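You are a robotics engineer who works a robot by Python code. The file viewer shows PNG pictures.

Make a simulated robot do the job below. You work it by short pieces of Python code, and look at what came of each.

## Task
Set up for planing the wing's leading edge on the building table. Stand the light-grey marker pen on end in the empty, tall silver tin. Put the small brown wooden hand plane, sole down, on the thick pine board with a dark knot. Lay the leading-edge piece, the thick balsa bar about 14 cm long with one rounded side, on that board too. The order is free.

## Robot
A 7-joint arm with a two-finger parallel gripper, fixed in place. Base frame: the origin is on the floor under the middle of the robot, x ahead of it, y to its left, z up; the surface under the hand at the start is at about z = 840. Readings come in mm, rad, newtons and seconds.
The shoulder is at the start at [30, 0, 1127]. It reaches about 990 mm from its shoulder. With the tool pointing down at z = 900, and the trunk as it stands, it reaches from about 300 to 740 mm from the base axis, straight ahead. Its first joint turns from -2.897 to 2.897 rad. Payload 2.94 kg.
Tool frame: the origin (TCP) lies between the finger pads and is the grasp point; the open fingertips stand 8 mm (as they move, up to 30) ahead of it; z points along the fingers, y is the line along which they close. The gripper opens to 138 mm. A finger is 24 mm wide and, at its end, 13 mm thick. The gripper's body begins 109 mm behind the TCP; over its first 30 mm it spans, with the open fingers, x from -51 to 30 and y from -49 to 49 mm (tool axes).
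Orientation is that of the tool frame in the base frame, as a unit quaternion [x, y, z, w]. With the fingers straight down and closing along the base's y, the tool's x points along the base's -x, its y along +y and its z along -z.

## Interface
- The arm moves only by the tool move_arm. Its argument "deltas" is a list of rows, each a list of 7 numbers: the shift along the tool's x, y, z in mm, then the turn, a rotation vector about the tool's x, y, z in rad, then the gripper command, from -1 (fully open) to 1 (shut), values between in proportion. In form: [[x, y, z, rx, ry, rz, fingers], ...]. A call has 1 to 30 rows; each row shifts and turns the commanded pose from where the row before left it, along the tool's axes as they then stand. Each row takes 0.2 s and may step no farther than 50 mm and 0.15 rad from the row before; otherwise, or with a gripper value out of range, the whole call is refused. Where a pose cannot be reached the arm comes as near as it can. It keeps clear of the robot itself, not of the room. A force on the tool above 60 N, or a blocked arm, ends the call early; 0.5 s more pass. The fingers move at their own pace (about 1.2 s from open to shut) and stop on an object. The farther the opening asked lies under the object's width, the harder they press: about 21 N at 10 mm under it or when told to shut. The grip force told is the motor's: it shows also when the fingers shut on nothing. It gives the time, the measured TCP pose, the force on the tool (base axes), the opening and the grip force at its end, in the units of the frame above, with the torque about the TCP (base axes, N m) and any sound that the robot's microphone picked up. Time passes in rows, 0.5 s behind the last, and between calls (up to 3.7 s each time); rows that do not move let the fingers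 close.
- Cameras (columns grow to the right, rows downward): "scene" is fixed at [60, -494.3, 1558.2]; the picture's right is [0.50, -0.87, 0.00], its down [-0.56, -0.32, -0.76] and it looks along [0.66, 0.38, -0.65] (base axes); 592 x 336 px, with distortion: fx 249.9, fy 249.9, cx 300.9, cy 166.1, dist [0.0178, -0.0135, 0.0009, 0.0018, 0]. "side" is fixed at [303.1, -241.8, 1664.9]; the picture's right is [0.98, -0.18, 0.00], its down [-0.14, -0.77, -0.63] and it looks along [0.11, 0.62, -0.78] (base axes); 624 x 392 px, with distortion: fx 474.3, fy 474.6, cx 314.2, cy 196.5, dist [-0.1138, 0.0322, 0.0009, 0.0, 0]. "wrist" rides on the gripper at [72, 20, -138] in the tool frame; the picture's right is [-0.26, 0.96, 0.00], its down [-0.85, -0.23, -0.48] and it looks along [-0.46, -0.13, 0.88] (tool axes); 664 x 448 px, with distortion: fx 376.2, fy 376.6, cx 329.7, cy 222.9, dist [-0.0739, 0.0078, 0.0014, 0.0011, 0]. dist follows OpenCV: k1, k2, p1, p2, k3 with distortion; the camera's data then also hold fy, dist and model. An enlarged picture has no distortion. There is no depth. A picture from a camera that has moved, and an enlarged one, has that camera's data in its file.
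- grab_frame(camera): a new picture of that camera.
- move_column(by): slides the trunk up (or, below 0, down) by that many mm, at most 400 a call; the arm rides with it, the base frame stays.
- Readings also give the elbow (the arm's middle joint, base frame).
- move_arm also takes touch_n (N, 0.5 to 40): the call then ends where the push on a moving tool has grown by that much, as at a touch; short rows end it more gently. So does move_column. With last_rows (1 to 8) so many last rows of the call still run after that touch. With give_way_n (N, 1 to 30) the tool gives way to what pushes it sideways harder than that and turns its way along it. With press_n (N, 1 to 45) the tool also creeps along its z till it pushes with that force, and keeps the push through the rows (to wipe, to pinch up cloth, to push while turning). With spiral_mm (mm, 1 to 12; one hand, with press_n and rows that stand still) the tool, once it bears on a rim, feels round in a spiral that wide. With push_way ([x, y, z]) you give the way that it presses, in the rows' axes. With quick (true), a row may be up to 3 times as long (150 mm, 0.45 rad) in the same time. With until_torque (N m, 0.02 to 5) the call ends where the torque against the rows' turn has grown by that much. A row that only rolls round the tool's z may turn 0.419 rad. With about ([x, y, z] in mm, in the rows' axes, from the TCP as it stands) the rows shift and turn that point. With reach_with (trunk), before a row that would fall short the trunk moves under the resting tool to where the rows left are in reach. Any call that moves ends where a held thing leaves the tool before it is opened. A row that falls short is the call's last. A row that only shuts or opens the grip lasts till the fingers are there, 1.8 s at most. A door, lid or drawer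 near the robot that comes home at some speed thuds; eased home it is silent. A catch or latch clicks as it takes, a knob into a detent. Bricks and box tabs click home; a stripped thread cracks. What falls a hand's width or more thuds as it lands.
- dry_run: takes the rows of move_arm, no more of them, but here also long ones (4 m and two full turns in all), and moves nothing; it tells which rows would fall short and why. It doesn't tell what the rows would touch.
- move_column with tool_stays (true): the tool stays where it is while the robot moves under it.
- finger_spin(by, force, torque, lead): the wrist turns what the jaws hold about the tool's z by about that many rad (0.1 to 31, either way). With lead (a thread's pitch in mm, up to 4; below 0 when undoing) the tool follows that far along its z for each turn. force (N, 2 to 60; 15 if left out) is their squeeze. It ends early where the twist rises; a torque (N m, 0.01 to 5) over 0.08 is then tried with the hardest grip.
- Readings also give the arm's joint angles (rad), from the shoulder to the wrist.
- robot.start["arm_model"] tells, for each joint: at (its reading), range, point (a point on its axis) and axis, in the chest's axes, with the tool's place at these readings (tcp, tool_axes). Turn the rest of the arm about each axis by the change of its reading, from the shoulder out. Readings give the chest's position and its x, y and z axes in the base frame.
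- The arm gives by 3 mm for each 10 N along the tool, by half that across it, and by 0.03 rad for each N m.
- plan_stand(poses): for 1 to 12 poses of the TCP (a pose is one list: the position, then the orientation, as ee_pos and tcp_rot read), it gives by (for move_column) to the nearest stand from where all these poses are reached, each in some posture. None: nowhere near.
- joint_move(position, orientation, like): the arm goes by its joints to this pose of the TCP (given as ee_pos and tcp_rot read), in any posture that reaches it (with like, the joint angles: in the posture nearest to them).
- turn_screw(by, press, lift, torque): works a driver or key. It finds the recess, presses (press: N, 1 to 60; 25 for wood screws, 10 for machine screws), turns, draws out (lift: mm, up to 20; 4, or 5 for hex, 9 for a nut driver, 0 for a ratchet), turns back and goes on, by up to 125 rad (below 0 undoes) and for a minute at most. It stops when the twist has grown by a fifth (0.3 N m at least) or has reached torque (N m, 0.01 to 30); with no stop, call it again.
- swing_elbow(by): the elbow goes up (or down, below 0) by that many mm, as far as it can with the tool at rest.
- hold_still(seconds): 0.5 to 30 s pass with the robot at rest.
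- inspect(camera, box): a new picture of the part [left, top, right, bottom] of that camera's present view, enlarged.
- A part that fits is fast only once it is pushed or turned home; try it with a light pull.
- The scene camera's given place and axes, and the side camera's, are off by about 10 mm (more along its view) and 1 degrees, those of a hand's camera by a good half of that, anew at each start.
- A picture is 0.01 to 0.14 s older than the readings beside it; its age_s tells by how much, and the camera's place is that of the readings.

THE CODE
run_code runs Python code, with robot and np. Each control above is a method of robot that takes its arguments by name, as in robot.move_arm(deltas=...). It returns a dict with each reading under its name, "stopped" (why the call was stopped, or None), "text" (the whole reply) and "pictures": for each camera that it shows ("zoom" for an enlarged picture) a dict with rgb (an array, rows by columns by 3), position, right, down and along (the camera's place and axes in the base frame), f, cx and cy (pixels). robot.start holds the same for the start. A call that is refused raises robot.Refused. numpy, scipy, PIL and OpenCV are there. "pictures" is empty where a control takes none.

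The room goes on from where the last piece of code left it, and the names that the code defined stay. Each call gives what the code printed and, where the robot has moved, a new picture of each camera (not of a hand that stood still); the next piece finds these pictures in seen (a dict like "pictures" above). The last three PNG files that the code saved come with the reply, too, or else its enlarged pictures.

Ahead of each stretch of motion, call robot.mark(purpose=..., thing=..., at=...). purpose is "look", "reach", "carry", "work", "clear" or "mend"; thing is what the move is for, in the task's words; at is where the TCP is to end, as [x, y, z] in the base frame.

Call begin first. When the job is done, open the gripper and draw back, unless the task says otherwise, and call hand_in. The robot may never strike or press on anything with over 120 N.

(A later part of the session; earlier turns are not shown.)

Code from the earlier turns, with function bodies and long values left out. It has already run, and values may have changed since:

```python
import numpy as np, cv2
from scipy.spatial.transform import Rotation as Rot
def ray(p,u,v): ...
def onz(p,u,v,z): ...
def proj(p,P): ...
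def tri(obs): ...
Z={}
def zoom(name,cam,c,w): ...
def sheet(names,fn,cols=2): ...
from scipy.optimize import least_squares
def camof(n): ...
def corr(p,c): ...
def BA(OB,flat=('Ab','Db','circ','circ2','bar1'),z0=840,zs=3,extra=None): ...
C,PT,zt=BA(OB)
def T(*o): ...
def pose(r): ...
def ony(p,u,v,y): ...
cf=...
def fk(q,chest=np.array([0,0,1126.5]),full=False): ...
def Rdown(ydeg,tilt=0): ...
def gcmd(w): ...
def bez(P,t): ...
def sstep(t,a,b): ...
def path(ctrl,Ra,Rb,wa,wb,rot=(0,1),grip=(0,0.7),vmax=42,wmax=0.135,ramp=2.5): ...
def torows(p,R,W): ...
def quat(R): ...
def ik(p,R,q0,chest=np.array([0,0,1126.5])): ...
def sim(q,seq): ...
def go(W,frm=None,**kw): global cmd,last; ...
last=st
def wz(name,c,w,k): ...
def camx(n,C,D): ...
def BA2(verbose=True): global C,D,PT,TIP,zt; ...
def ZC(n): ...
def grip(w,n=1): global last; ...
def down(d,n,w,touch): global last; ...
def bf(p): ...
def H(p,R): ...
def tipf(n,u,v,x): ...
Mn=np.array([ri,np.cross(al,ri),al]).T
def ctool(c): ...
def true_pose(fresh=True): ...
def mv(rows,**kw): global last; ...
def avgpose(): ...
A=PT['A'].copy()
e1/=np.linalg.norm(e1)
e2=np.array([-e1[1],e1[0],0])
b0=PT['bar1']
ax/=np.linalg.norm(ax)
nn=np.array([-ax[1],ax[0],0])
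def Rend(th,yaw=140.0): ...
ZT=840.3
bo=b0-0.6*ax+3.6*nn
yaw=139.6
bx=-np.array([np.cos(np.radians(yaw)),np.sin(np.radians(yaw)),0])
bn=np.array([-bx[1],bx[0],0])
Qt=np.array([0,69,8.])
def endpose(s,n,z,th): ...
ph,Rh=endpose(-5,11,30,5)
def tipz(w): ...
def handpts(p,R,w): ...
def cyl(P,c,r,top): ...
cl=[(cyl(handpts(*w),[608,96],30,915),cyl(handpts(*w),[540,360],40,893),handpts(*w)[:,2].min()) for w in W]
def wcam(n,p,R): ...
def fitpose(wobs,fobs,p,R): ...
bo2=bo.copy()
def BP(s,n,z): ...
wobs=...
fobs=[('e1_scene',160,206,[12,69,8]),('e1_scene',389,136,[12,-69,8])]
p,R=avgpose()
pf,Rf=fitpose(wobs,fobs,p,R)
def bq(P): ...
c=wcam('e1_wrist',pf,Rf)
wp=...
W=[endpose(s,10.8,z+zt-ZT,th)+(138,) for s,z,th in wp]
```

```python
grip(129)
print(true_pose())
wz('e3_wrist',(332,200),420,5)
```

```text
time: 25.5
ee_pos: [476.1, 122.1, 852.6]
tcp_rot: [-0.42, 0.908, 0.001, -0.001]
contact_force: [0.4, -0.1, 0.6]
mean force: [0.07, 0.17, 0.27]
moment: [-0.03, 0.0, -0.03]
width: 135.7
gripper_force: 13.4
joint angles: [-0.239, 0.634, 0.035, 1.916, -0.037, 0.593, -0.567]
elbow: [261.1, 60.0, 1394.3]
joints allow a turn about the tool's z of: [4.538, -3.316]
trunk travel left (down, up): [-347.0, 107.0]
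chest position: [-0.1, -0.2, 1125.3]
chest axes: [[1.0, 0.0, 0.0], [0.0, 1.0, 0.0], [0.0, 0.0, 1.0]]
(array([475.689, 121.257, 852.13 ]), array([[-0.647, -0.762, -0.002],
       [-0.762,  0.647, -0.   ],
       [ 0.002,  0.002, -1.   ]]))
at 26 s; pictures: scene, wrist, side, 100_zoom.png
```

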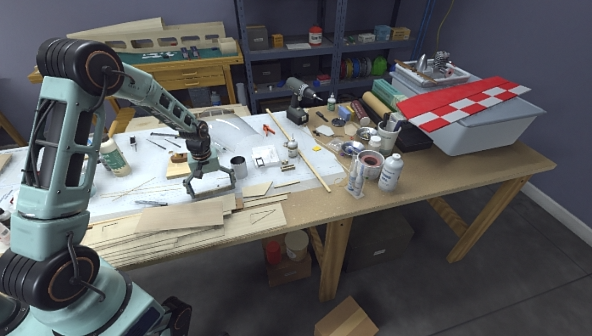

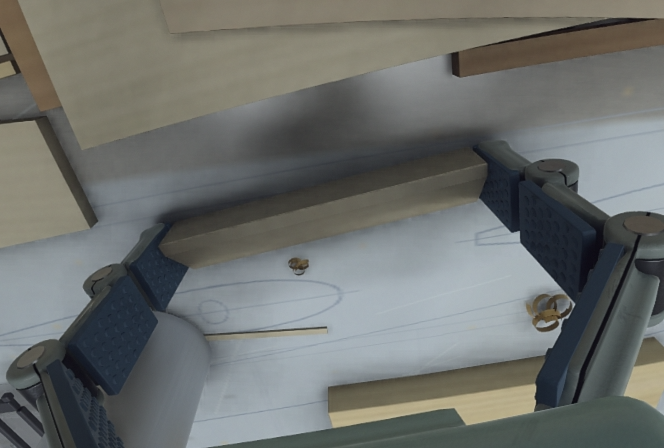

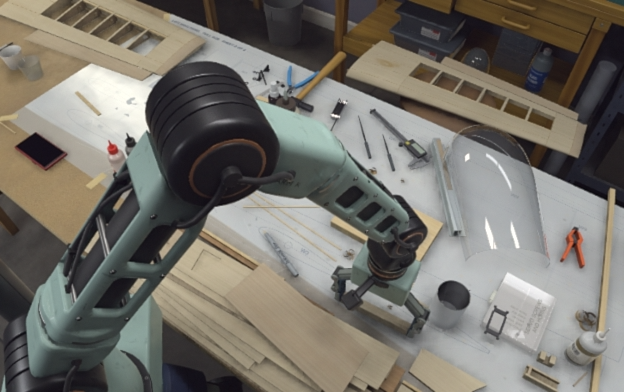

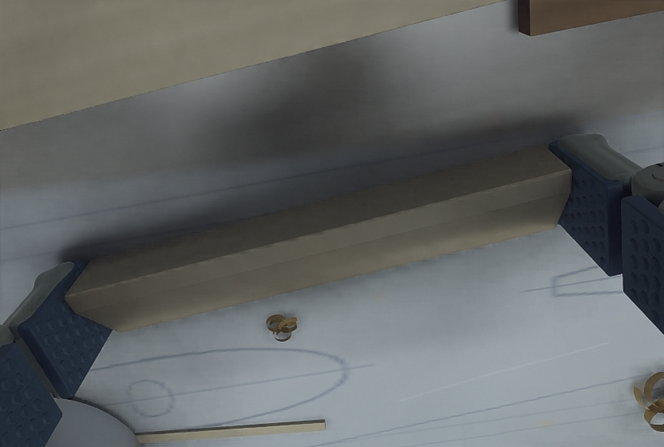

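```python
pb=A+100*e1+32*e2;pb[2]=852.3+18.5
p,R=avgpose();Rb2=Rot.from_rotvec([0,0,np.radians(-4.5)]).as_matrix()@R
W=path([p,p+[0,0,60],p-50*bx+[0,0,70],pb+[0,0,45],pb+[0,0,35],pb+[0,0,7]],R,Rb2,129,129,rot=(0.2,0.85),vmax=30,ramp=3)
cl=[(cyl(handpts(w[0],w[1],136),[608,96],30,915),handpts(w[0],w[1],136)[:,2].min(),*w[0]) for w in W];print(np.round(cl))
assert min(c_[0] for c_ in cl)>12
robot.mark(purpose='carry',thing='leading-edge piece, the thick balsa bar',at=pb.tolist())
r=go(W,frm=(p,R))
wz('e4_wrist',(332,200),420,5)
zoom('e4_scene','scene',(192,164),98)
```

```text
[[ 23. 849. 476. 122. 858.]
 [ 25. 863. 474. 124. 872.]
 [ 24. 884. 471. 135. 893.]
 [ 26. 897. 473. 160. 906.]
 [ 33. 902. 480. 187. 911.]
 [ 44. 904. 490. 213. 913.]
 [ 53. 902. 502. 239. 911.]
 [ 67. 897. 515. 263. 907.]
 [ 80. 887. 526. 282. 896.]
 [ 84. 874. 529. 286. 883.]
 [ 84. 869. 529. 286. 878.]]
time: 28.1
ee_pos: [530.7, 288.9, 878.5]
tcp_rot: [-0.383, 0.924, 0.001, 0.0]
contact_force: [0.5, 0.9, 0.3]
moment: [0.0, -0.01, -0.01]
width: 135.7
gripper_force: 13.1
joint angles: [-0.511, 0.82, 0.017, 1.443, -0.014, 0.878, -0.253]
elbow: [281.8, 142.0, 1347.6]
joints allow a turn about the tool's z of: [3.84, -3.316]
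trunk travel left (down, up): [-347.0, 107.0]
chest position: [-0.1, -0.2, 1125.5]
chest axes: [[1.0, 0.0, 0.0001], [0.0, 1.0, 0.0], [-0.0001, 0.0, 1.0]]
stopped None | err [1.674 2.533 0.7  ] [ 0.001 -0.002 -0.002]
at 28 s; pictures: scene, wrist, side, 104_zoom.png, 105_zoom.png
```

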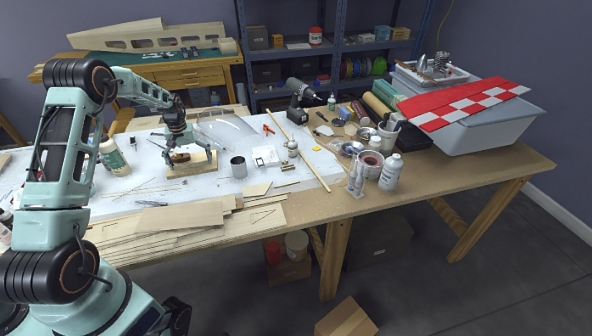

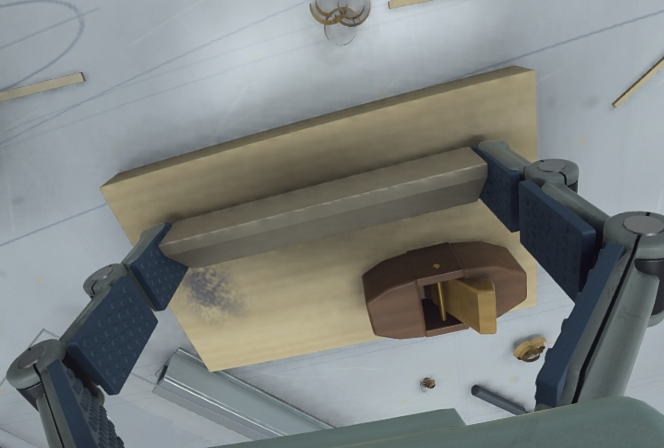

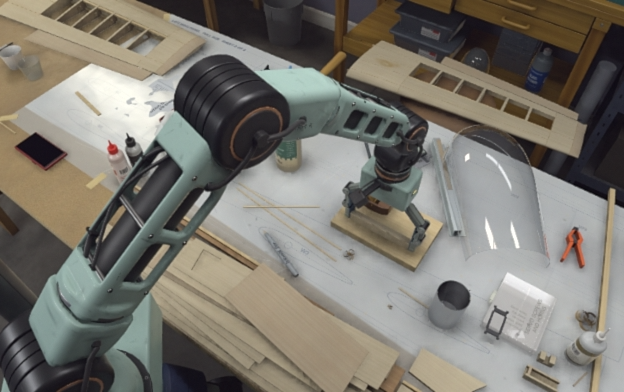

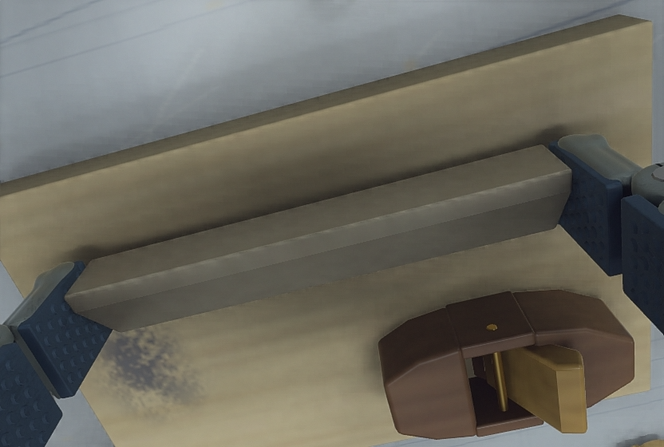

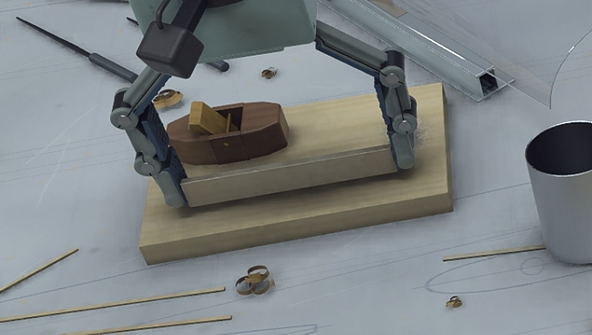

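```python
g=gcmd(129)
r=mv([[0,0,d,0,0,0,g] for d in (2.5,2.5,1.5,1.5,1.5,1.5,1.5)],touch_n=2.5)
pt=PT['pentip'];pe=PT['penend'];u=pe-pt;u[2]=0;PL=np.linalg.norm(u);u/=PL;un=np.array([-u[1],u[0],0]);print(PL,u,np.degrees(np.arctan2(u[1],u[0])))
def pq(P): return np.array([(pe-P)@u,(P-pe)@un,P[2]-zt])
c=ZC('pen_wrist')
for uv in ((113,374),(136,405),(441,106),(468,152),(503,72),(522,96),(150,337),(181,379)): print(uv,pq(onz(c,*uv,zt+6)))
print('strip end',pq(onz(c,80,303,zt+3)),'sheet corner',pq(T(('pen_wrist',121,154),('pen_side',200,248),('pen_scene',256,201))))
```

```text
time: 29.5
ee_pos: [530.3, 287.7, 871.6]
tcp_rot: [-0.383, 0.924, 0.001, -0.001]
contact_force: [-0.8, -0.2, 1.0]
moment: [-0.01, -0.04, 0.0]
width: 135.7
gripper_force: 12.8
joint angles: [-0.51, 0.831, 0.017, 1.445, -0.016, 0.867, -0.253]
elbow: [281.3, 139.3, 1347.6]
joints allow a turn about the tool's z of: [3.84, -3.316]
trunk travel left (down, up): [-347.0, 107.0]
chest position: [-0.1, -0.2, 1125.5]
chest axes: [[1.0, 0.0, 0.0], [0.0, 1.0, 0.0], [0.0, 0.0, 1.0]]
stopped in row 5: the force on the tool changed by as much as was asked; the commanded pose now lies on the row's line, as far along as the tool got
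129.7616910106788 [ 0.394 -0.919  0.   ] -66.79152670850762
(113, 374) [ 0.645 -4.5    6.   ]
(136, 405) [-0.538  4.857  6.   ]
(441, 106) [104.486  -5.873   6.   ]
(468, 152) [102.601   6.228   6.   ]
(503, 72) [120.453  -3.179   6.   ]
(522, 96) [120.445   3.765   6.   ]
(150, 337) [14.162 -5.929  6.   ]
(181, 379) [12.671  6.636  6.   ]
[284.987 250.081 870.829] [0.3 0.8 0.7]
strip end [  5.791 -22.074   3.   ] sheet corner [ 47.665 -45.815  32.008]
at 30 s; pictures: scene, wrist, side
```

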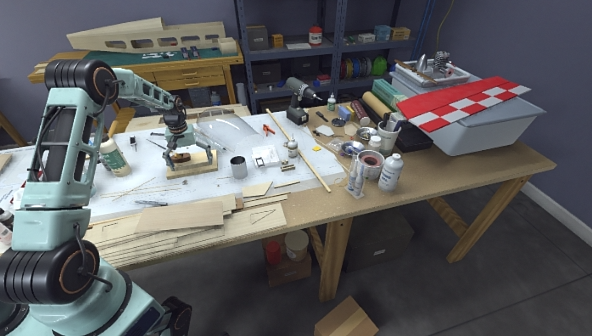

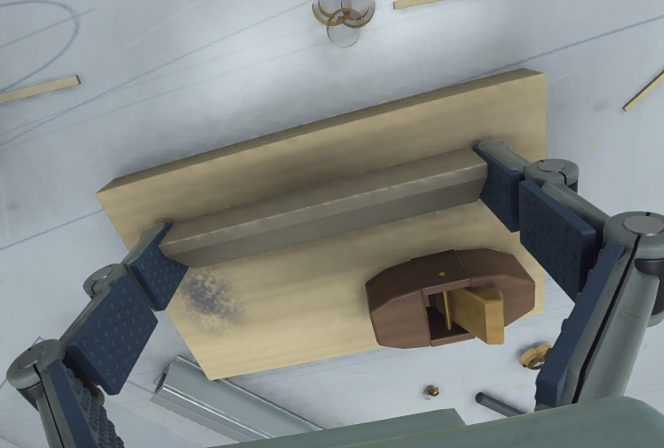

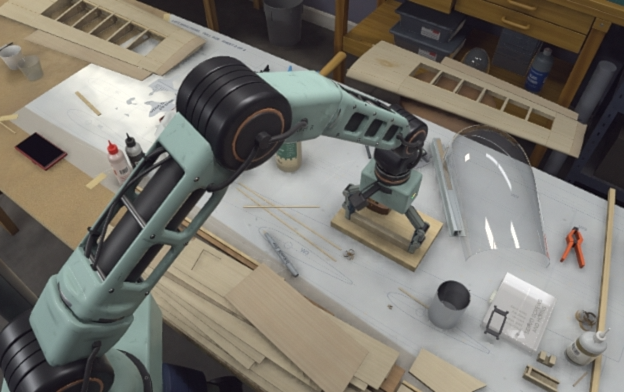

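```python
aP=37;Rpen=Rdown(203.2,aP);corner=np.array([-12,0,29.5])
def penpose(dz,s=94,n=0): 
    c_=pe-s*u+n*un;c_[2]=ZT+dz;return c_-Rpen@corner
hp=penpose(32)
p,R=avgpose()
up=[(p+[0,0,z],R,138) for z in (4,13,28)]
p1=p+[0,0,28]
def path2(ctrl,Ra,Rb,wa,wb,rot=(0,1),grip=(0,0.7),vmax=42,wmax=0.135,ramp=2.5,v0=0.5,v1=0.02):
    ts=np.linspace(0,1,801);rv=Rot.from_matrix(Ra.T@Rb).as_rotvec();ang=np.linalg.norm(rv)
    P=np.array([bez(ctrl,t) for t in ts]);S=sstep(ts,*rot)
    c=((np.linalg.norm(np.diff(P,axis=0),axis=1)/vmax)**4+(np.diff(S)*ang/wmax)**4)**.25+1e-9
    c=np.r_[0,np.cumsum(c)];n=2
    while True:
        tt=np.linspace(0,n,n*50+1);v=np.minimum(1,np.minimum(tt/ramp+v0,(n-tt)/ramp+v1));s=np.r_[0,np.cumsum((v[1:]+v[:-1])/2)]/50
        if s[-1]>=c[-1]: break
        n+=1
    tk=np.interp(s[50::50]/s[-1]*c[-1],c,ts)
    return [(bez(ctrl,t),Ra@Rot.from_rotvec(rv*sstep(t,*rot)).as_matrix(),wa+(wb-wa)*float(np.clip((t-grip[0])/(grip[1]-grip[0]),0,1))) for t in tk]
W=up+path2([p1,p1+[0,0,75],hp+[30,-10,110],hp+[0,0,60],hp],R,Rpen,138,36,rot=(0.05,0.85),grip=(0.2,0.7))
def clear(W): 
    return np.round([(cyl(handpts(*w),[374,524],31,1060),cyl(handpts(*w),[232,540],75,960),cyl(handpts(*w),[608,96],30,915),handpts(*w)[:,2].min(),*w[0],w[2]) for w in W])
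print(clear(W+[(penpose(0),Rpen,36)]))
print(robot.dry_run(deltas=torows(p,R,W+[(penpose(0),Rpen,36)]))['text'])
```

```text
[[151. 214.  83. 868. 530. 287. 876. 138.]
 [151. 214.  83. 877. 530. 287. 885. 138.]
 [151. 214.  83. 892. 530. 287. 900. 138.]
 [145. 209.  92. 918. 521. 288. 926. 138.]
 [132. 190. 116. 937. 497. 291. 948. 138.]
 [131. 177. 139. 941. 473. 294. 960. 125.]
 [134. 167. 160. 943. 452. 296. 968. 113.]
 [124. 159. 180. 943. 432. 299. 973. 102.]
 [108. 153. 199. 944. 413. 301. 976.  92.]
 [ 94. 149. 217. 944. 395. 304. 977.  81.]
 [ 87. 147. 235. 942. 378. 306. 977.  71.]
 [ 73. 128. 252. 940. 361. 308. 974.  60.]
 [ 67. 109. 270. 936. 345. 311. 969.  47.]
 [ 59.  91. 286. 927. 328. 314. 959.  36.]
 [ 64.  63. 301. 905. 311. 317. 936.  36.]
 [ 67.  49. 306. 881. 306. 318. 912.  36.]
 [ 67.  45. 306. 872. 306. 318. 903.  36.]
 [ 64.  22. 306. 840. 306. 318. 871.  36.]]
every row is in reach
at 30 s; pictures: scene, wrist, side
```

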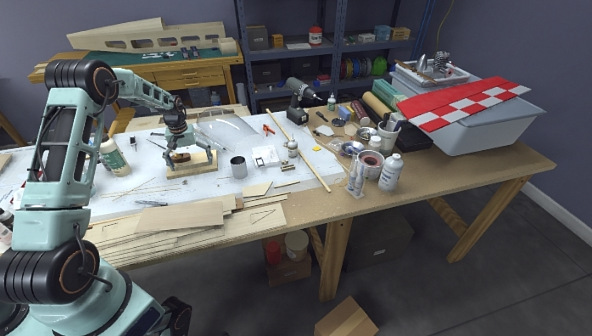

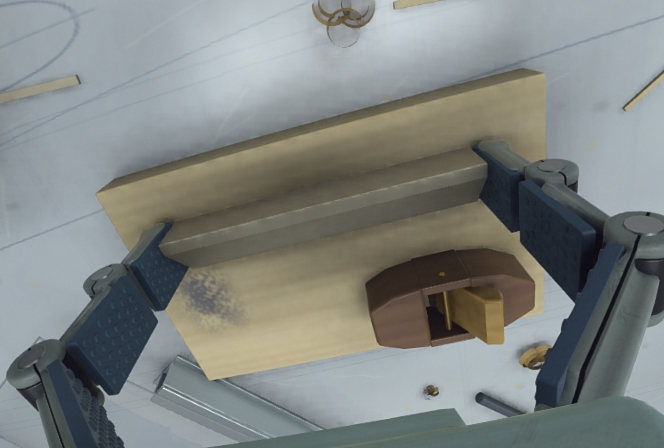

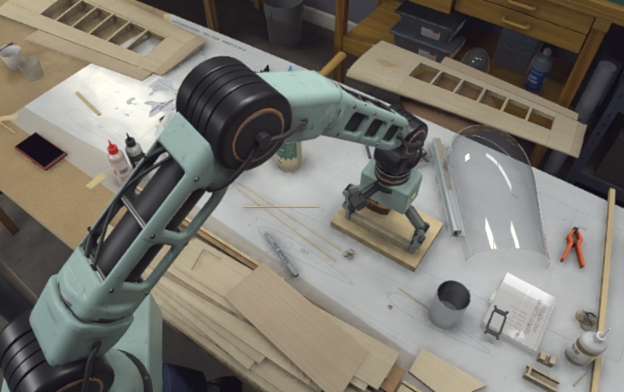

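```python
bag=[T(('tub_wrist',130,255),('glue_side',108,281)),T(('tub_wrist',118,110),('glue_side',20,279))]
aP=33;Rpen=Rdown(203.2,aP);hp=penpose(32)
p,R=avgpose();up=[(p+[0,0,z],R,138) for z in (4,13,28)];p1=p+[0,0,28]
W=up+path2([p1,p1+[0,0,70],hp+[25,-15,95],hp+[0,0,55],hp],R,Rpen,138,36,rot=(0.05,0.85),grip=(0.2,0.7))
cl=clear(W+[(penpose(0),Rpen,36)]);print(cl.min(0))
print([Rpen.T@(b-penpose(0)) for b in bag])
assert cl[:,:3].min()>25
robot.mark(purpose='clear',thing='leading-edge piece, the thick balsa bar',at=p1.tolist())
grip(138)
robot.mark(purpose='reach',thing='light-grey marker pen',at=penpose(1).tolist())
r=go(W,frm=(p,R))
wz('m1_wrist',(315,170),380,5)
zoom('m1_scene','scene',(160,185),130);zoom('m1_side','side',(385,225),160)
```

```text
[256.776 467.511 962.755] [0.5 0.5]
[208.858 467.453 971.664] [1.7 1.7]
[ 68.  35.  83. 840. 306. 287. 872.  36.]
[array([ -83.368,  -13.917, -162.858]), array([ -94.302,   30.149, -180.582])]
time: 30.1
ee_pos: [530.3, 287.7, 871.6]
tcp_rot: [-0.383, 0.924, 0.001, -0.001]
contact_force: [0.4, 0.2, 0.2]
mean force: [0.1, -0.3, -0.21]
moment: [0.0, -0.05, 0.0]
width: 137.9
gripper_force: 0.1
joint angles: [-0.511, 0.831, 0.017, 1.447, -0.016, 0.867, -0.253]
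elbow: [281.3, 139.3, 1347.6]
joints allow a turn about the tool's z of: [3.84, -3.316]
trunk travel left (down, up): [-347.0, 107.0]
chest position: [-0.1, -0.2, 1125.5]
chest axes: [[1.0, 0.0, 0.0], [0.0, 1.0, 0.0], [0.0, 0.0, 1.0]]
time: 33.7
ee_pos: [305.0, 316.9, 903.5]
tcp_rot: [0.801, -0.526, 0.238, 0.158]
contact_force: [0.4, 0.9, 0.2]
moment: [-0.02, 0.02, -0.01]
width: 36.6
gripper_force: 0.1
joint angles: [-1.0, 0.702, 0.164, 1.766, -0.565, 1.175, -0.475]
elbow: [164.5, 219.6, 1378.3]
joints allow a turn about the tool's z of: [4.189, -2.793]
trunk travel left (down, up): [-347.0, 107.0]
chest position: [-0.2, -0.2, 1125.5]
chest axes: [[1.0, 0.0, 0.0001], [0.0, 1.0, 0.0], [-0.0001, 0.0, 1.0]]
stopped None | err [-1.47   0.662 -0.076] [-0.004  0.001  0.003]
at 34 s; pictures: scene, wrist, side, 115_zoom.png, 116_zoom.png, 117_zoom.png
```

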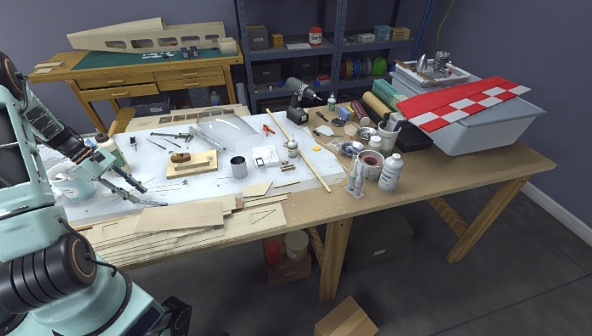

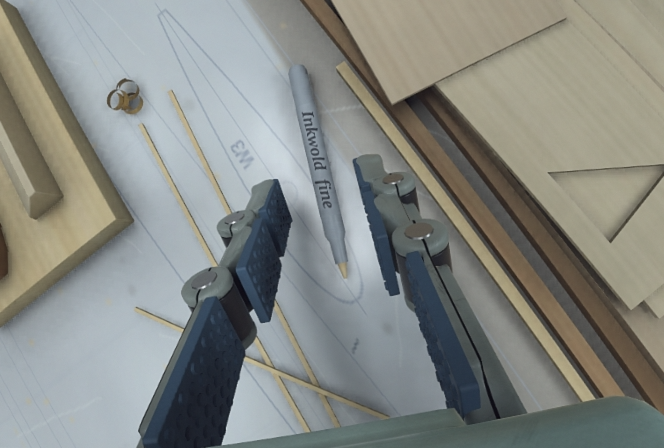

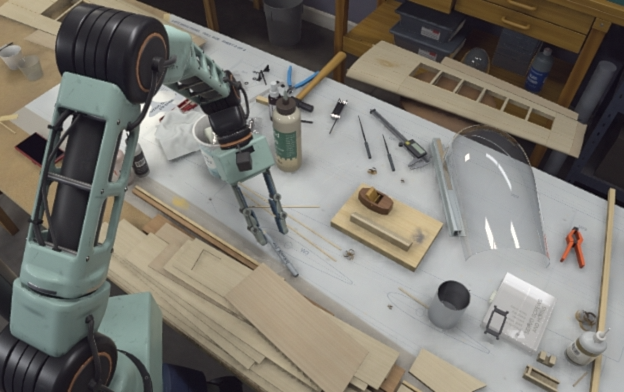

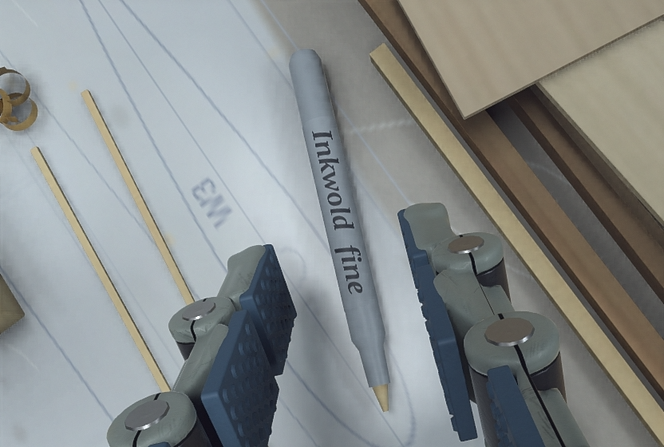

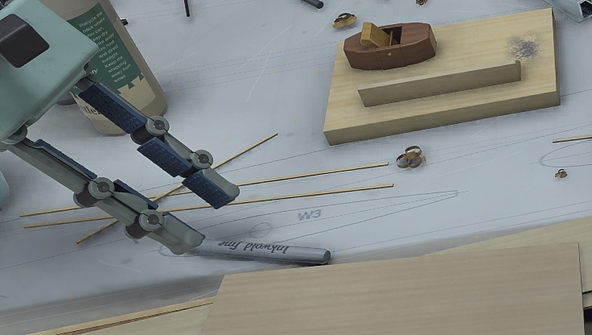

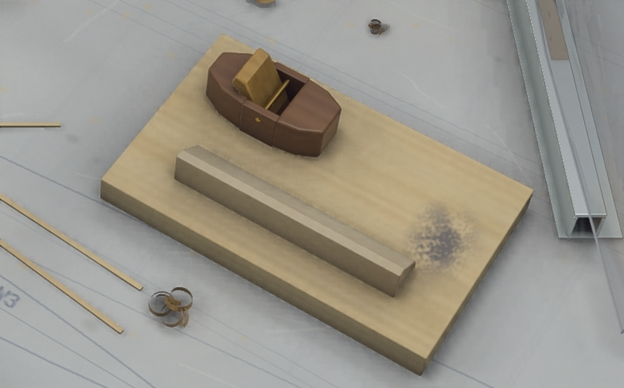

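```python
Z['m1f_wrist']=seen['wrist']
wobs=[('m1_wrist',386,411,PT['pentip']),('m1_wrist',35,149,PT['st3']),('m1_wrist',86,92,PT['st4']),('m1f_wrist',136,308,PT['st1']),('m1f_wrist',133,221,PT['Ab']),('m1f_wrist',388,416,PT['s7'])][:5]
p,R=avgpose();pf,Rf=fitpose(wobs,[],p,R)
for t in ([-12,18.3,29.5],[-12,-18.3,29.5],[12,18.3,29.5],[12,-18.3,29.5]): print(t,pq(pf+Rf@np.array(t)),proj(ZC('m1_scene'),pf+Rf@np.array(t)))
c=wcam('m1_wrist',pf,Rf)
for uv in ((290,70),(323,64),(351,338),(384,330),(386,411)): print(pq(onz(c,*uv,zt+6.1)))
zoom('m2_scene','scene',(80,160),98)
```

```text
d [-0.415 -0.152 -0.401  0.     0.    -0.001] res [-0.3  0.1  0.1 -0.4  0.  -0.1 -0.6  0.3  1.2  0.3]
[-12, 18.3, 29.5] [ 94.282 -19.794  33.231] [187.155 243.244]
[-12, -18.3, 29.5] [94.312 16.806 33.105] [214.131 208.761]
[12, 18.3, 29.5] [ 74.184 -19.732  46.349] [204.409 234.135]
[12, -18.3, 29.5] [74.214 16.868 46.223] [231.166 199.542]
[4.618 6.237 6.1  ]
[ 5.861 -5.761  6.1  ]
[102.969   5.991   6.1  ]
[102.885  -5.674   6.1  ]
[129.714  -0.181   6.1  ]
at 34 s; pictures: 120_zoom.png
```

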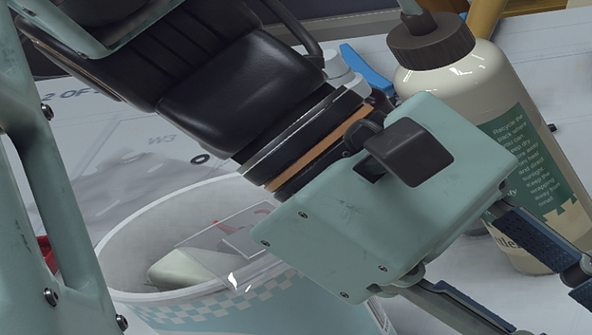

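```python
dz=np.cumsum([4,5,5,5,4.5,3.5,2.2,1.5,1.2,1.1])
W=[(pf+un*1.6*min(1,d/18)-[0,0,d],Rf,36) for d in dz]
r=go(W,frm=(pf,Rf),touch_n=2.5)
wz('m3_wrist',(315,170),380,5)
zoom('m3_scene','scene',(150,198),98);zoom('m3_side','side',(282,245),104)
```

```text
time: 36.6
ee_pos: [307.6, 317.7, 871.3]
tcp_rot: [0.801, -0.527, 0.236, 0.158]
contact_force: [-0.2, -0.2, 0.8]
moment: [-0.01, 0.0, -0.03]
width: 36.6
gripper_force: 0.1
joint angles: [-1.004, 0.766, 0.154, 1.759, -0.585, 1.122, -0.445]
elbow: [174.5, 234.1, 1362.2]
joints allow a turn about the tool's z of: [4.363, -2.967]
trunk travel left (down, up): [-347.0, 107.0]
chest position: [-0.1, -0.2, 1125.5]
chest axes: [[1.0, 0.0, 0.0], [0.0, 1.0, 0.0], [0.0, 0.0, 1.0]]
stopped in row 10: the force on the tool changed by as much as was asked; the commanded pose now lies on the row's line, as far along as the tool got
stopped stopped in row 10: the force on the tool changed by as much as was asked; the commanded pose now lies on the row's line, as far along as the tool got | err [1.085 1.04  1.049] [ 0.002  0.002 -0.   ]
at 37 s; pictures: scene, wrist, side, 122_zoom.png, 123_zoom.png, 124_zoom.png
```

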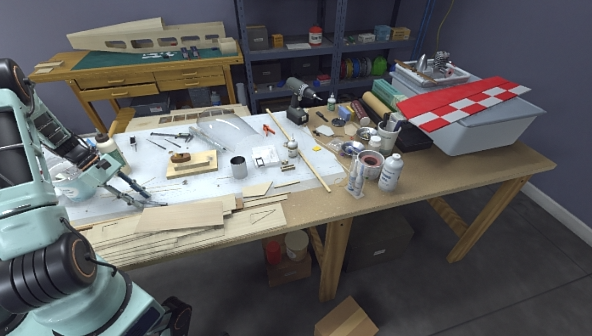

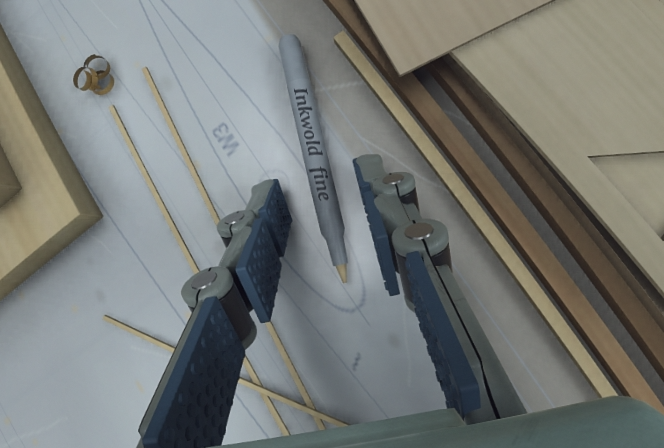

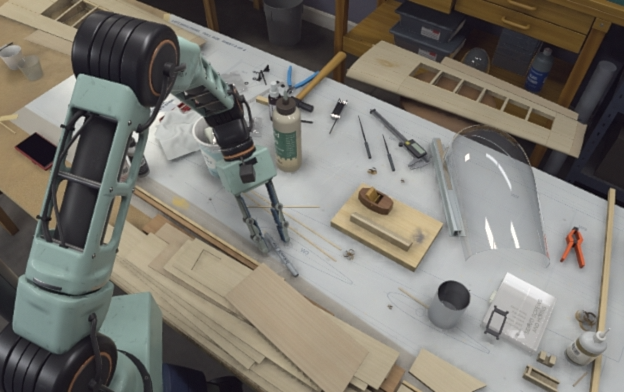

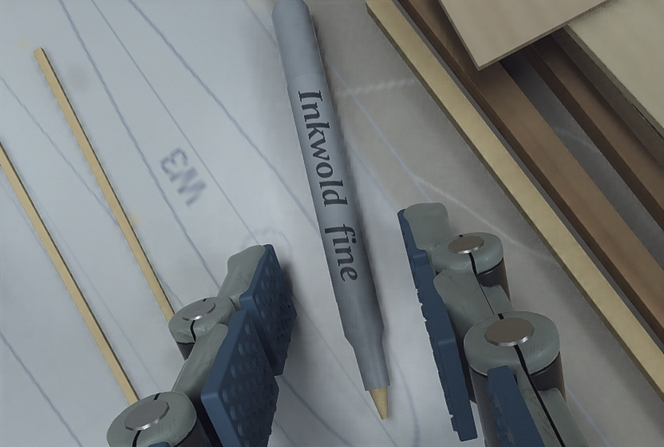

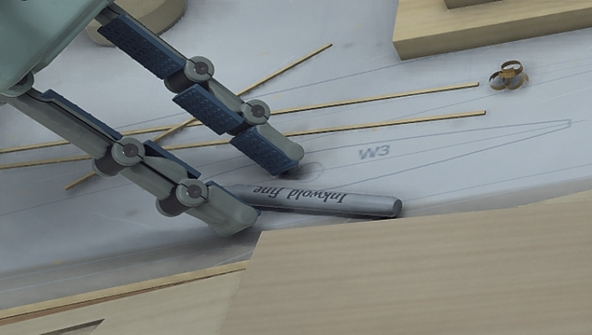

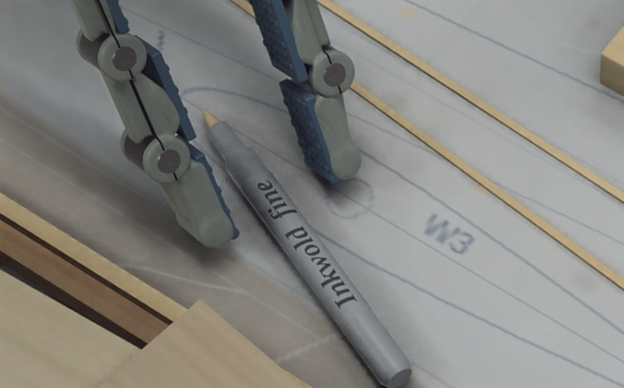

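```python
grip(0)
wz('m4_wrist',(315,160),400,5);zoom('m4_side','side',(282,250),104)
p,R=avgpose()
butt=pe.copy();butt[2]=zt+6.1
bt=R.T@(butt-p);bt[1]=0;ut=R.T@u;ut[1]=0;ut/=np.linalg.norm(ut);print('butt in tool',bt,ut)
tinc=np.array([608.1,95.8,0])
def tinpose(zb,yd,off=(0,0)):
    Rt=Rdown(yd,-(90-np.degrees(np.arcsin(ut[2]))));return tinc+[off[0],off[1],zb]-Rt@bt,Rt
for yd in (203,190,175,160):
    pt_,Rt=tinpose(935,yd)
    W=path([p,p+[0,0,110],p+[60,-70,190],pt_+[-30,20,50],pt_+[0,0,45],pt_],R,Rt,0,0,rot=(0.1,0.9),ramp=3)
    W2=W+[tinpose(842,yd)+(0,)]
    print(yd,Rt@ut,len(W),robot.dry_run(deltas=torows(p,R,W2))['text'])
    q=np.array(last['joint angles'])
    for a,B,w in W2: q,e=ik(a,B,q)
    print(q,e,handpts(*W2[-1])[:,2].min())
```

```text
time: 37.3
ee_pos: [307.6, 317.7, 871.3]
tcp_rot: [0.801, -0.527, 0.236, 0.158]
contact_force: [-0.8, 1.0, -0.4]
mean force: [0.33, -0.1, 0.09]
moment: [-0.01, 0.01, 0.0]
width: 11.1
gripper_force: 20.5
joint angles: [-1.004, 0.766, 0.154, 1.759, -0.585, 1.122, -0.445]
elbow: [174.5, 234.1, 1362.2]
joints allow a turn about the tool's z of: [4.363, -2.967]
trunk travel left (down, up): [-347.0, 107.0]
chest position: [-0.1, -0.2, 1125.5]
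chest axes: [[1.0, 0.0, 0.0], [0.0, 1.0, 0.0], [0.0, 0.0, 1.0]]
butt in tool [69.383  0.    77.556] [0.838 0.    0.545]
203 [-0. -0. -1.] 19 every row is in reach
[ 0.288  1.303  0.267  0.671  0.56   1.751 -2.176] 3.175008831538996e-05 916.3019858499832
190 [ 0. -0. -1.] 19 every row is in reach
[ 0.354  1.1    0.215  1.09   0.705  1.468 -2.223] 2.805276859283292e-05 916.3019858499832
175 [-0.  0. -1.] 19 every row is in reach
[ 0.382  0.931  0.16   1.439  0.918  1.22  -2.291] 3.897618938964899e-05 916.3019858499832
160 [ 0. -0. -1.] 20 every row is in reach
[ 0.366  0.794  0.106  1.73   1.195  1.022 -2.399] 6.751041832298917e-05 916.3019858499832
at 37 s; pictures: scene, wrist, side, 127_zoom.png, 128_zoom.png
```

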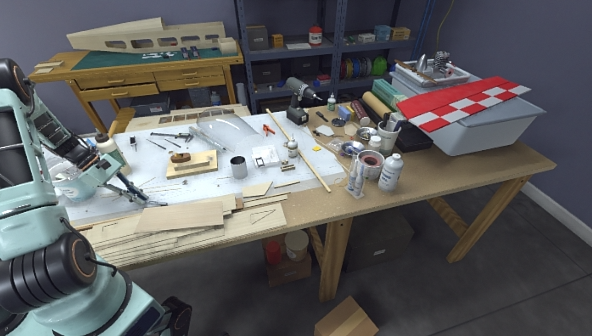

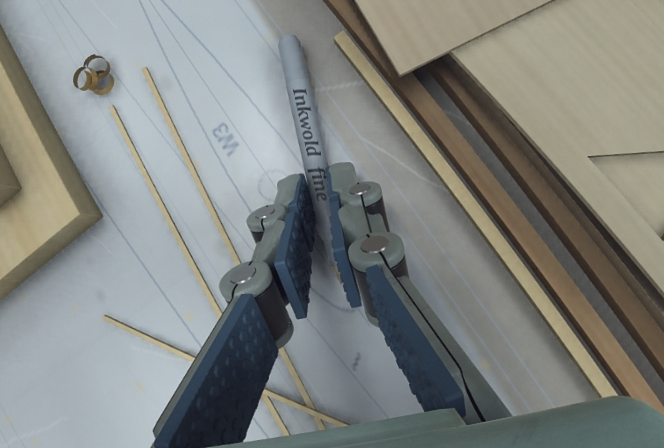

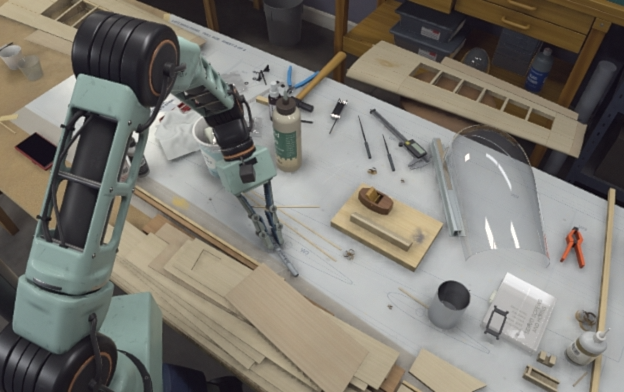

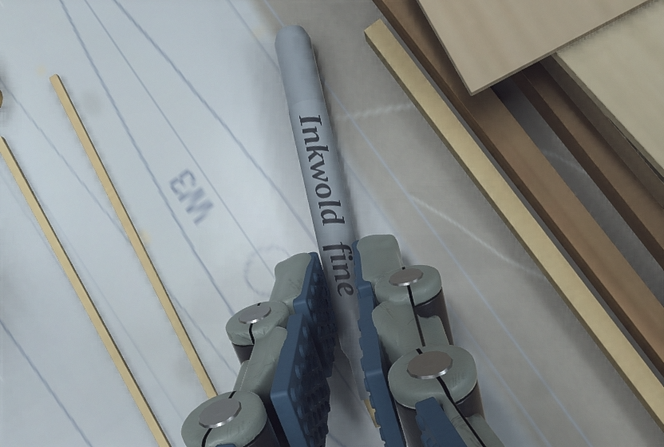

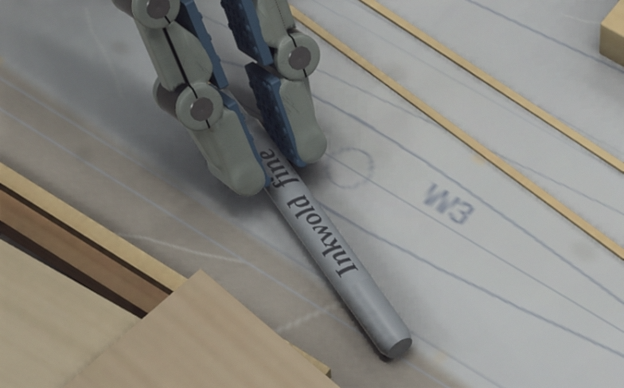

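```python
Rt=Rdown(185,-50);dd=Rt[:,2].copy();dd[2]=0;dd/=np.linalg.norm(dd)
def tp(zb): return tinc+9*dd+[0,0,zb]-Rt@bt
pt_=tp(935)
W=path([p,p+[0,0,110],p+[60,-70,190],pt_+[-30,20,50],pt_+[0,0,45],pt_],R,Rt,0,0,rot=(0.1,0.9),ramp=3)
print(np.c_[clear(W),np.round([w[0]+w[1]@bt for w in W])])
bb=np.array([w[0]+w[1]@bt for w in W]);assert cyl(bb,[608,96],36,915)>15
robot.mark(purpose='carry',thing='light-grey marker pen',at=tp(842).tolist())
r=go(W,frm=(p,R))
wz('t1_wrist',(315,135),400,5);zoom('t1_side','side',(460,290),130);zoom('t1_scene','scene',(238,152),110)
```

```text
[[  67.   40.  314.  848.  307.  317.  880.    0.  347.  225.  853.]
 [  69.   56.  312.  869.  309.  315.  901.    0.  348.  223.  874.]
 [  71.   80.  300.  902.  317.  307.  934.    0.  356.  215.  906.]
 [  91.  124.  280.  935.  334.  292.  967.    0.  372.  201.  934.]
 [ 127.  170.  258.  960.  355.  274.  992.    0.  391.  185.  950.]
 [ 158.  214.  237.  978.  378.  256. 1010.    0.  410.  172.  958.]
 [ 194.  257.  216.  993.  400.  238. 1025.    0.  430.  160.  963.]
 [ 232.  285.  197. 1006.  423.  221. 1037.    0.  449.  149.  966.]
 [ 271.  312.  179. 1016.  445.  204. 1047.    0.  468.  141.  967.]
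 [ 302.  337.  164. 1023.  468.  187. 1054.    0.  487.  134.  968.]
 [ 320.  361.  150. 1029.  490.  171. 1061.    0.  505.  128.  968.]
 [ 339.  385.  140. 1033.  513.  156. 1066.    0.  524.  123.  968.]
 [ 358.  408.  132. 1037.  535.  140. 1069.    0.  542.  119.  968.]
 [ 378.  432.  128. 1040.  557.  125. 1071.    0.  561.  116.  967.]
 [ 399.  456.  125. 1040.  579.  110. 1070.    0.  580.  113.  966.]
 [ 419.  477.  119. 1034.  599.   97. 1062.    0.  598.  110.  959.]
 [ 429.  485.  102. 1017.  608.   90. 1046.    0.  607.  105.  943.]
 [ 429.  484.   95. 1010.  609.   90. 1038.    0.  607.  105.  935.]]
time: 41.4
ee_pos: [608.3, 90.6, 1035.6]
tcp_rot: [0.671, -0.611, -0.31, -0.284]
contact_force: [-0.3, 0.3, -0.3]
moment: [0.0, 0.01, -0.03]
width: 11.1
gripper_force: 21.4
joint angles: [0.312, 0.82, 0.206, 1.257, 0.698, 1.386, -2.059]
elbow: [305.0, -76.2, 1345.8]
joints allow a turn about the tool's z of: [5.236, -1.92]
trunk travel left (down, up): [-347.0, 107.0]
chest position: [-0.4, 0.4, 1126.0]
chest axes: [[1.0, 0.0, 0.0], [0.0, 1.0, -0.0001], [0.0, 0.0001, 1.0]]
stopped None | err [-0.307  0.591 -2.403] [-0.005 -0.003  0.005]
at 41 s; pictures: scene, wrist, side, 136_zoom.png, 137_zoom.png, 138_zoom.png
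```

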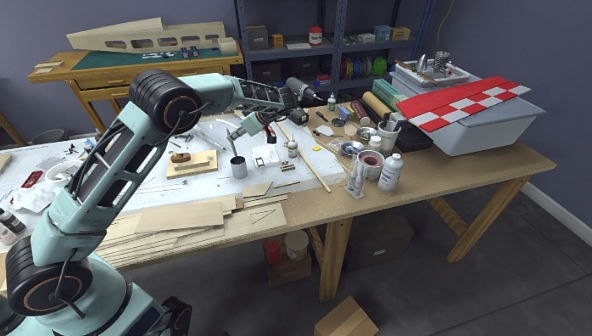

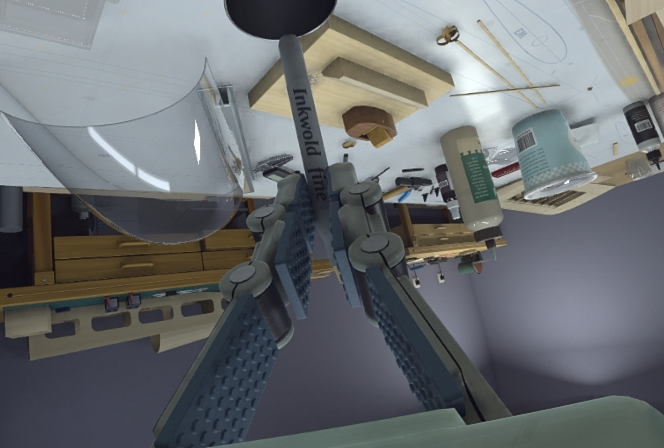

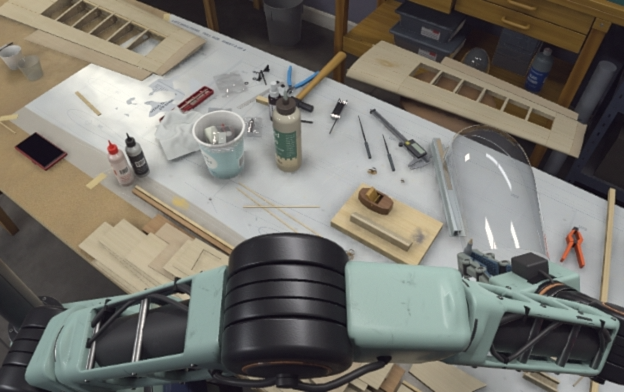

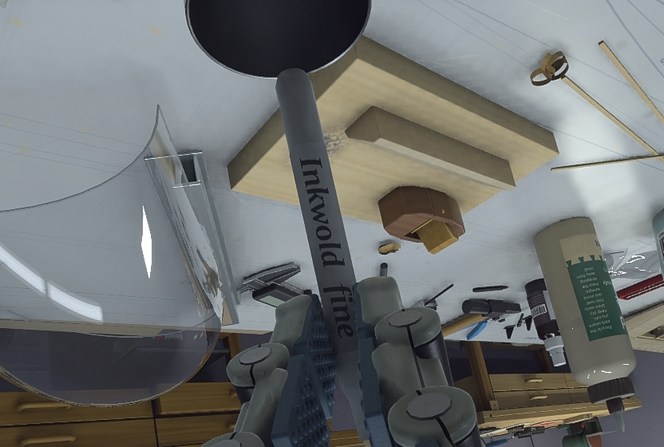

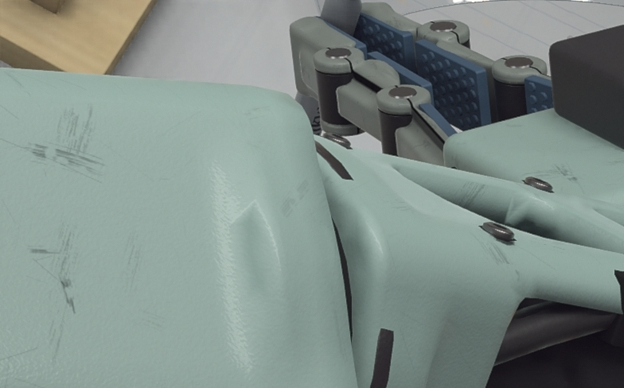

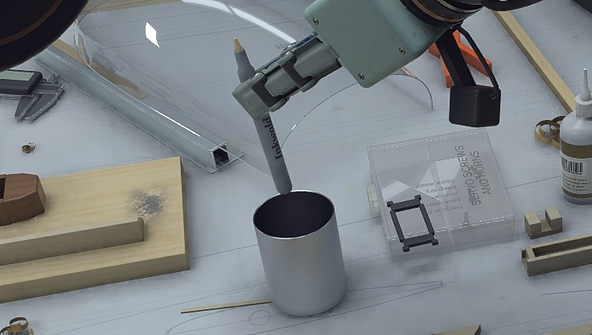

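```python
p,R=avgpose()
wobs=[('t1_wrist',231,189,PT['C']),('t1_wrist',558,154,PT['A']),('t1_wrist',552,168,PT['st1']),('t1_wrist',601,42,PT['st4'])]
tipt=bt-129.7*ut
fobs=[('t1_scene',235,37,tipt),('t1_scene',285,190,bt)]
pf,Rf=fitpose(wobs,fobs,p,R)
print('butt',pf+Rf@bt,'tip',pf+Rf@tipt,'lean',np.degrees(np.arccos(-(Rf@ut)[2])))
c=wcam('t1_wrist',pf,Rf)
rim=[onz(c,u_,v_,913.6)[:2] for u_,v_ in ((185,5),(200,47),(235,72),(270,78),(330,63),(362,33),(372,5))];print(cf(rim))
print(tri([(c,293,76),(ZC('t1_scene'),285,190)]))
print('CA bottle',T(('o3_side',587,241),('t1_scene',585,68)))
P=handpts(pf-[0,0,93],Rf,11);print(P[28:36].round(),cyl(P,[790,-40],25,950))
```

```text
d [ 1.949 -3.341  1.855 -0.     0.002  0.001] res [ 0.1 -0.6  1.9 -0.8 -0.7  1.1 -0.7 -0.2 -1.2  0.8  0.7  0.3]
butt [609.153 100.433 934.667] tip [ 607.626  116.773 1063.324] lean 7.269350329500094
(array([607.087,  96.553]), np.float64(30.743633944332))
(array([608.077,  99.93 , 935.916]), [0.05116703400891502, 0.05116703400917589])
[818.275 -34.858 965.333] [0.2 0.2]
CA bottle [818.275 -34.858 965.333]
[[ 623.  -44.  984.]
 [ 626.  -78. 1013.]
 [ 578.  -48.  984.]
 [ 581.  -83. 1013.]
 [ 626.  -76.  945.]
 [ 629. -111.  975.]
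 [ 581.  -81.  945.]
 [ 584. -115.  975.]] 108.13337430696659
at 41 s; pictures: none, as the robot has not moved
```

```python
tg=pf+3.5*dd+[-0.8,0,-87]
r=go(path([pf,pf+3.5*dd-[0,0,30],tg],Rf,Rf,0,0,vmax=24,ramp=2.5),frm=(pf,Rf))
if r['stopped'] is None and np.linalg.norm(r['contact_force'])<2.5:
    r=down(12,8,0,2.2)
wz('t2_wrist',(315,135),400,5);zoom('t2_side','side',(460,295),130);zoom('t2_scene','scene',(238,160),98)
```

```text
time: 43.2
ee_pos: [607.8, 95.6, 950.3]
tcp_rot: [0.671, -0.611, -0.31, -0.284]
contact_force: [0.8, 0.3, 0.1]
moment: [0.0, -0.01, -0.01]
width: 11.1
gripper_force: 21.0
joint angles: [0.314, 0.941, 0.22, 1.304, 0.695, 1.258, -2.164]
elbow: [327.9, -89.7, 1312.0]
joints allow a turn about the tool's z of: [5.411, -1.745]
trunk travel left (down, up): [-347.0, 107.0]
chest position: [-0.4, 0.3, 1126.1]
chest axes: [[1.0, 0.0, 0.0], [0.0, 1.0, 0.0], [0.0, 0.0, 1.0]]
stopped None | err [-1.586  5.912 -0.443] [ 0.    -0.002 -0.001]
time: 44.7
ee_pos: [608.4, 94.8, 946.0]
tcp_rot: [0.67, -0.611, -0.31, -0.285]
contact_force: [0.3, -0.2, 0.3]
moment: [-0.01, 0.0, 0.0]
width: 11.1
gripper_force: 20.4
joint angles: [0.316, 0.951, 0.22, 1.299, 0.693, 1.255, -2.169]
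elbow: [329.4, -90.8, 1310.1]
joints allow a turn about the tool's z of: [5.411, -1.745]
trunk travel left (down, up): [-347.0, 107.0]
chest position: [-0.4, 0.3, 1126.0]
chest axes: [[1.0, 0.0, 0.0], [0.0, 1.0, 0.0], [0.0, 0.0, 1.0]]
stopped in row 5: the force on the tool changed by as much as was asked; the commanded pose now lies on the row's line, as far along as the tool got
stopped in row 5: the force on the tool changed by as much as was asked; the commanded pose now lies on the row's line, as far along as the tool got
at 45 s; pictures: scene, wrist, side, 143_zoom.png, 144_zoom.png, 145_zoom.png
```

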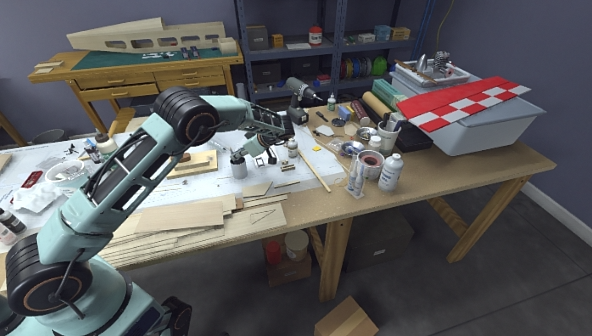

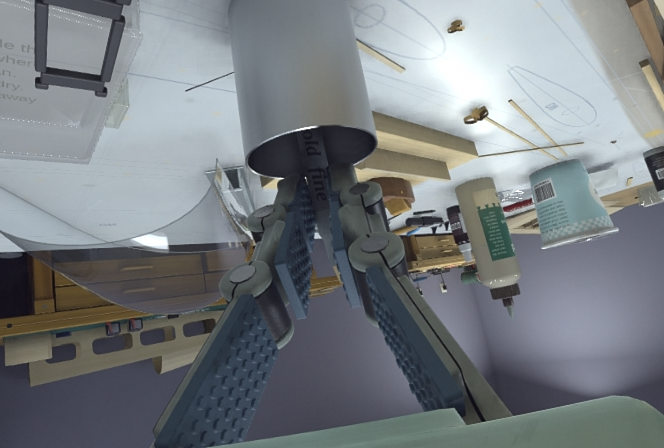

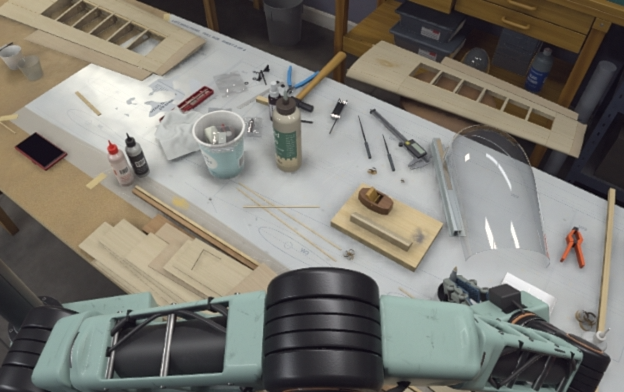

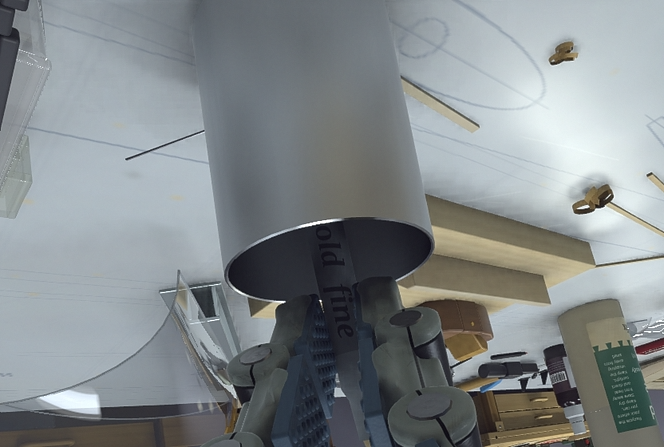

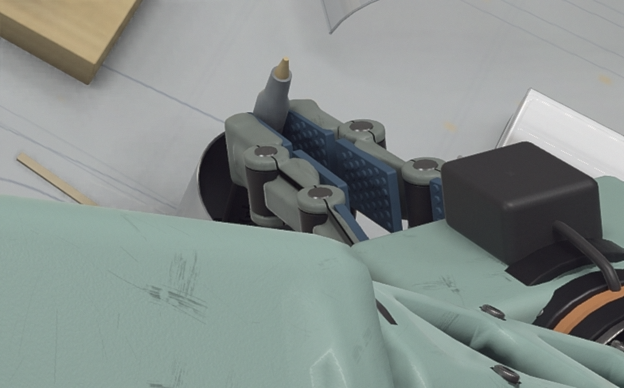

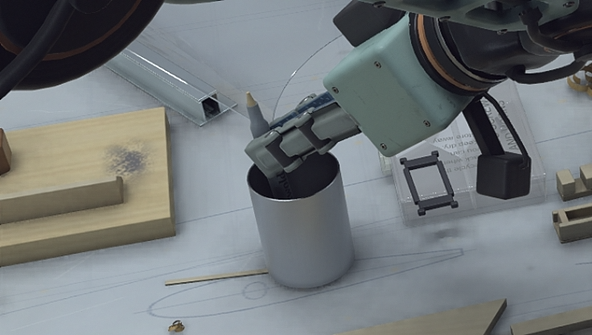

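```python
p,R=avgpose();pe_=p-110*R[:,2]+[0,0,70]
robot.mark(purpose='clear',thing='light-grey marker pen',at=pe_.tolist())
grip(24)
W=path([p,p-60*R[:,2]+[0,0,8],pe_],R,R,24,138,grip=(0.4,0.95),vmax=32,ramp=3)
r=go(W,frm=(p,R))
zoom('f1_scene','scene',(210,165),130);zoom('f1_side','side',(410,255),250);wz('f1_wrist',(315,150),400,5)
```

```text
time: 45.2
ee_pos: [608.9, 95.4, 947.0]
tcp_rot: [0.67, -0.611, -0.31, -0.285]
contact_force: [-0.5, 0.0, -0.2]
mean force: [-0.1, -0.24, 0.67]
moment: [0.04, 0.01, 0.01]
width: 24.3
gripper_force: 0.0
joint angles: [0.316, 0.949, 0.22, 1.302, 0.695, 1.253, -2.169]
elbow: [329.4, -90.8, 1310.1]
joints allow a turn about the tool's z of: [5.411, -1.745]
trunk travel left (down, up): [-347.0, 107.0]
chest position: [-0.4, 0.3, 1126.0]
chest axes: [[1.0, 0.0, 0.0], [0.0, 1.0, 0.0], [0.0, 0.0, 1.0]]
time: 47.5
ee_pos: [615.0, 10.6, 1087.2]
tcp_rot: [0.667, -0.613, -0.311, -0.287]
contact_force: [0.3, -0.4, -0.2]
moment: [0.01, -0.02, 0.04]
width: 138.0
gripper_force: 0.0
joint angles: [0.424, 0.853, 0.216, 1.047, 0.648, 1.597, -2.009]
elbow: [300.2, -113.1, 1336.8]
joints allow a turn about the tool's z of: [5.236, -1.047]
trunk travel left (down, up): [-347.0, 107.0]
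chest position: [-0.4, 0.3, 1126.0]
chest axes: [[1.0, 0.0, 0.0], [0.0, 1.0, 0.0], [0.0, 0.0, 1.0]]
stopped None | err [-1.115  0.496  0.239] [ 0.005  0.002 -0.007]
at 47 s; pictures: scene, wrist, side, 150_zoom.png, 151_zoom.png, 152_zoom.png
```

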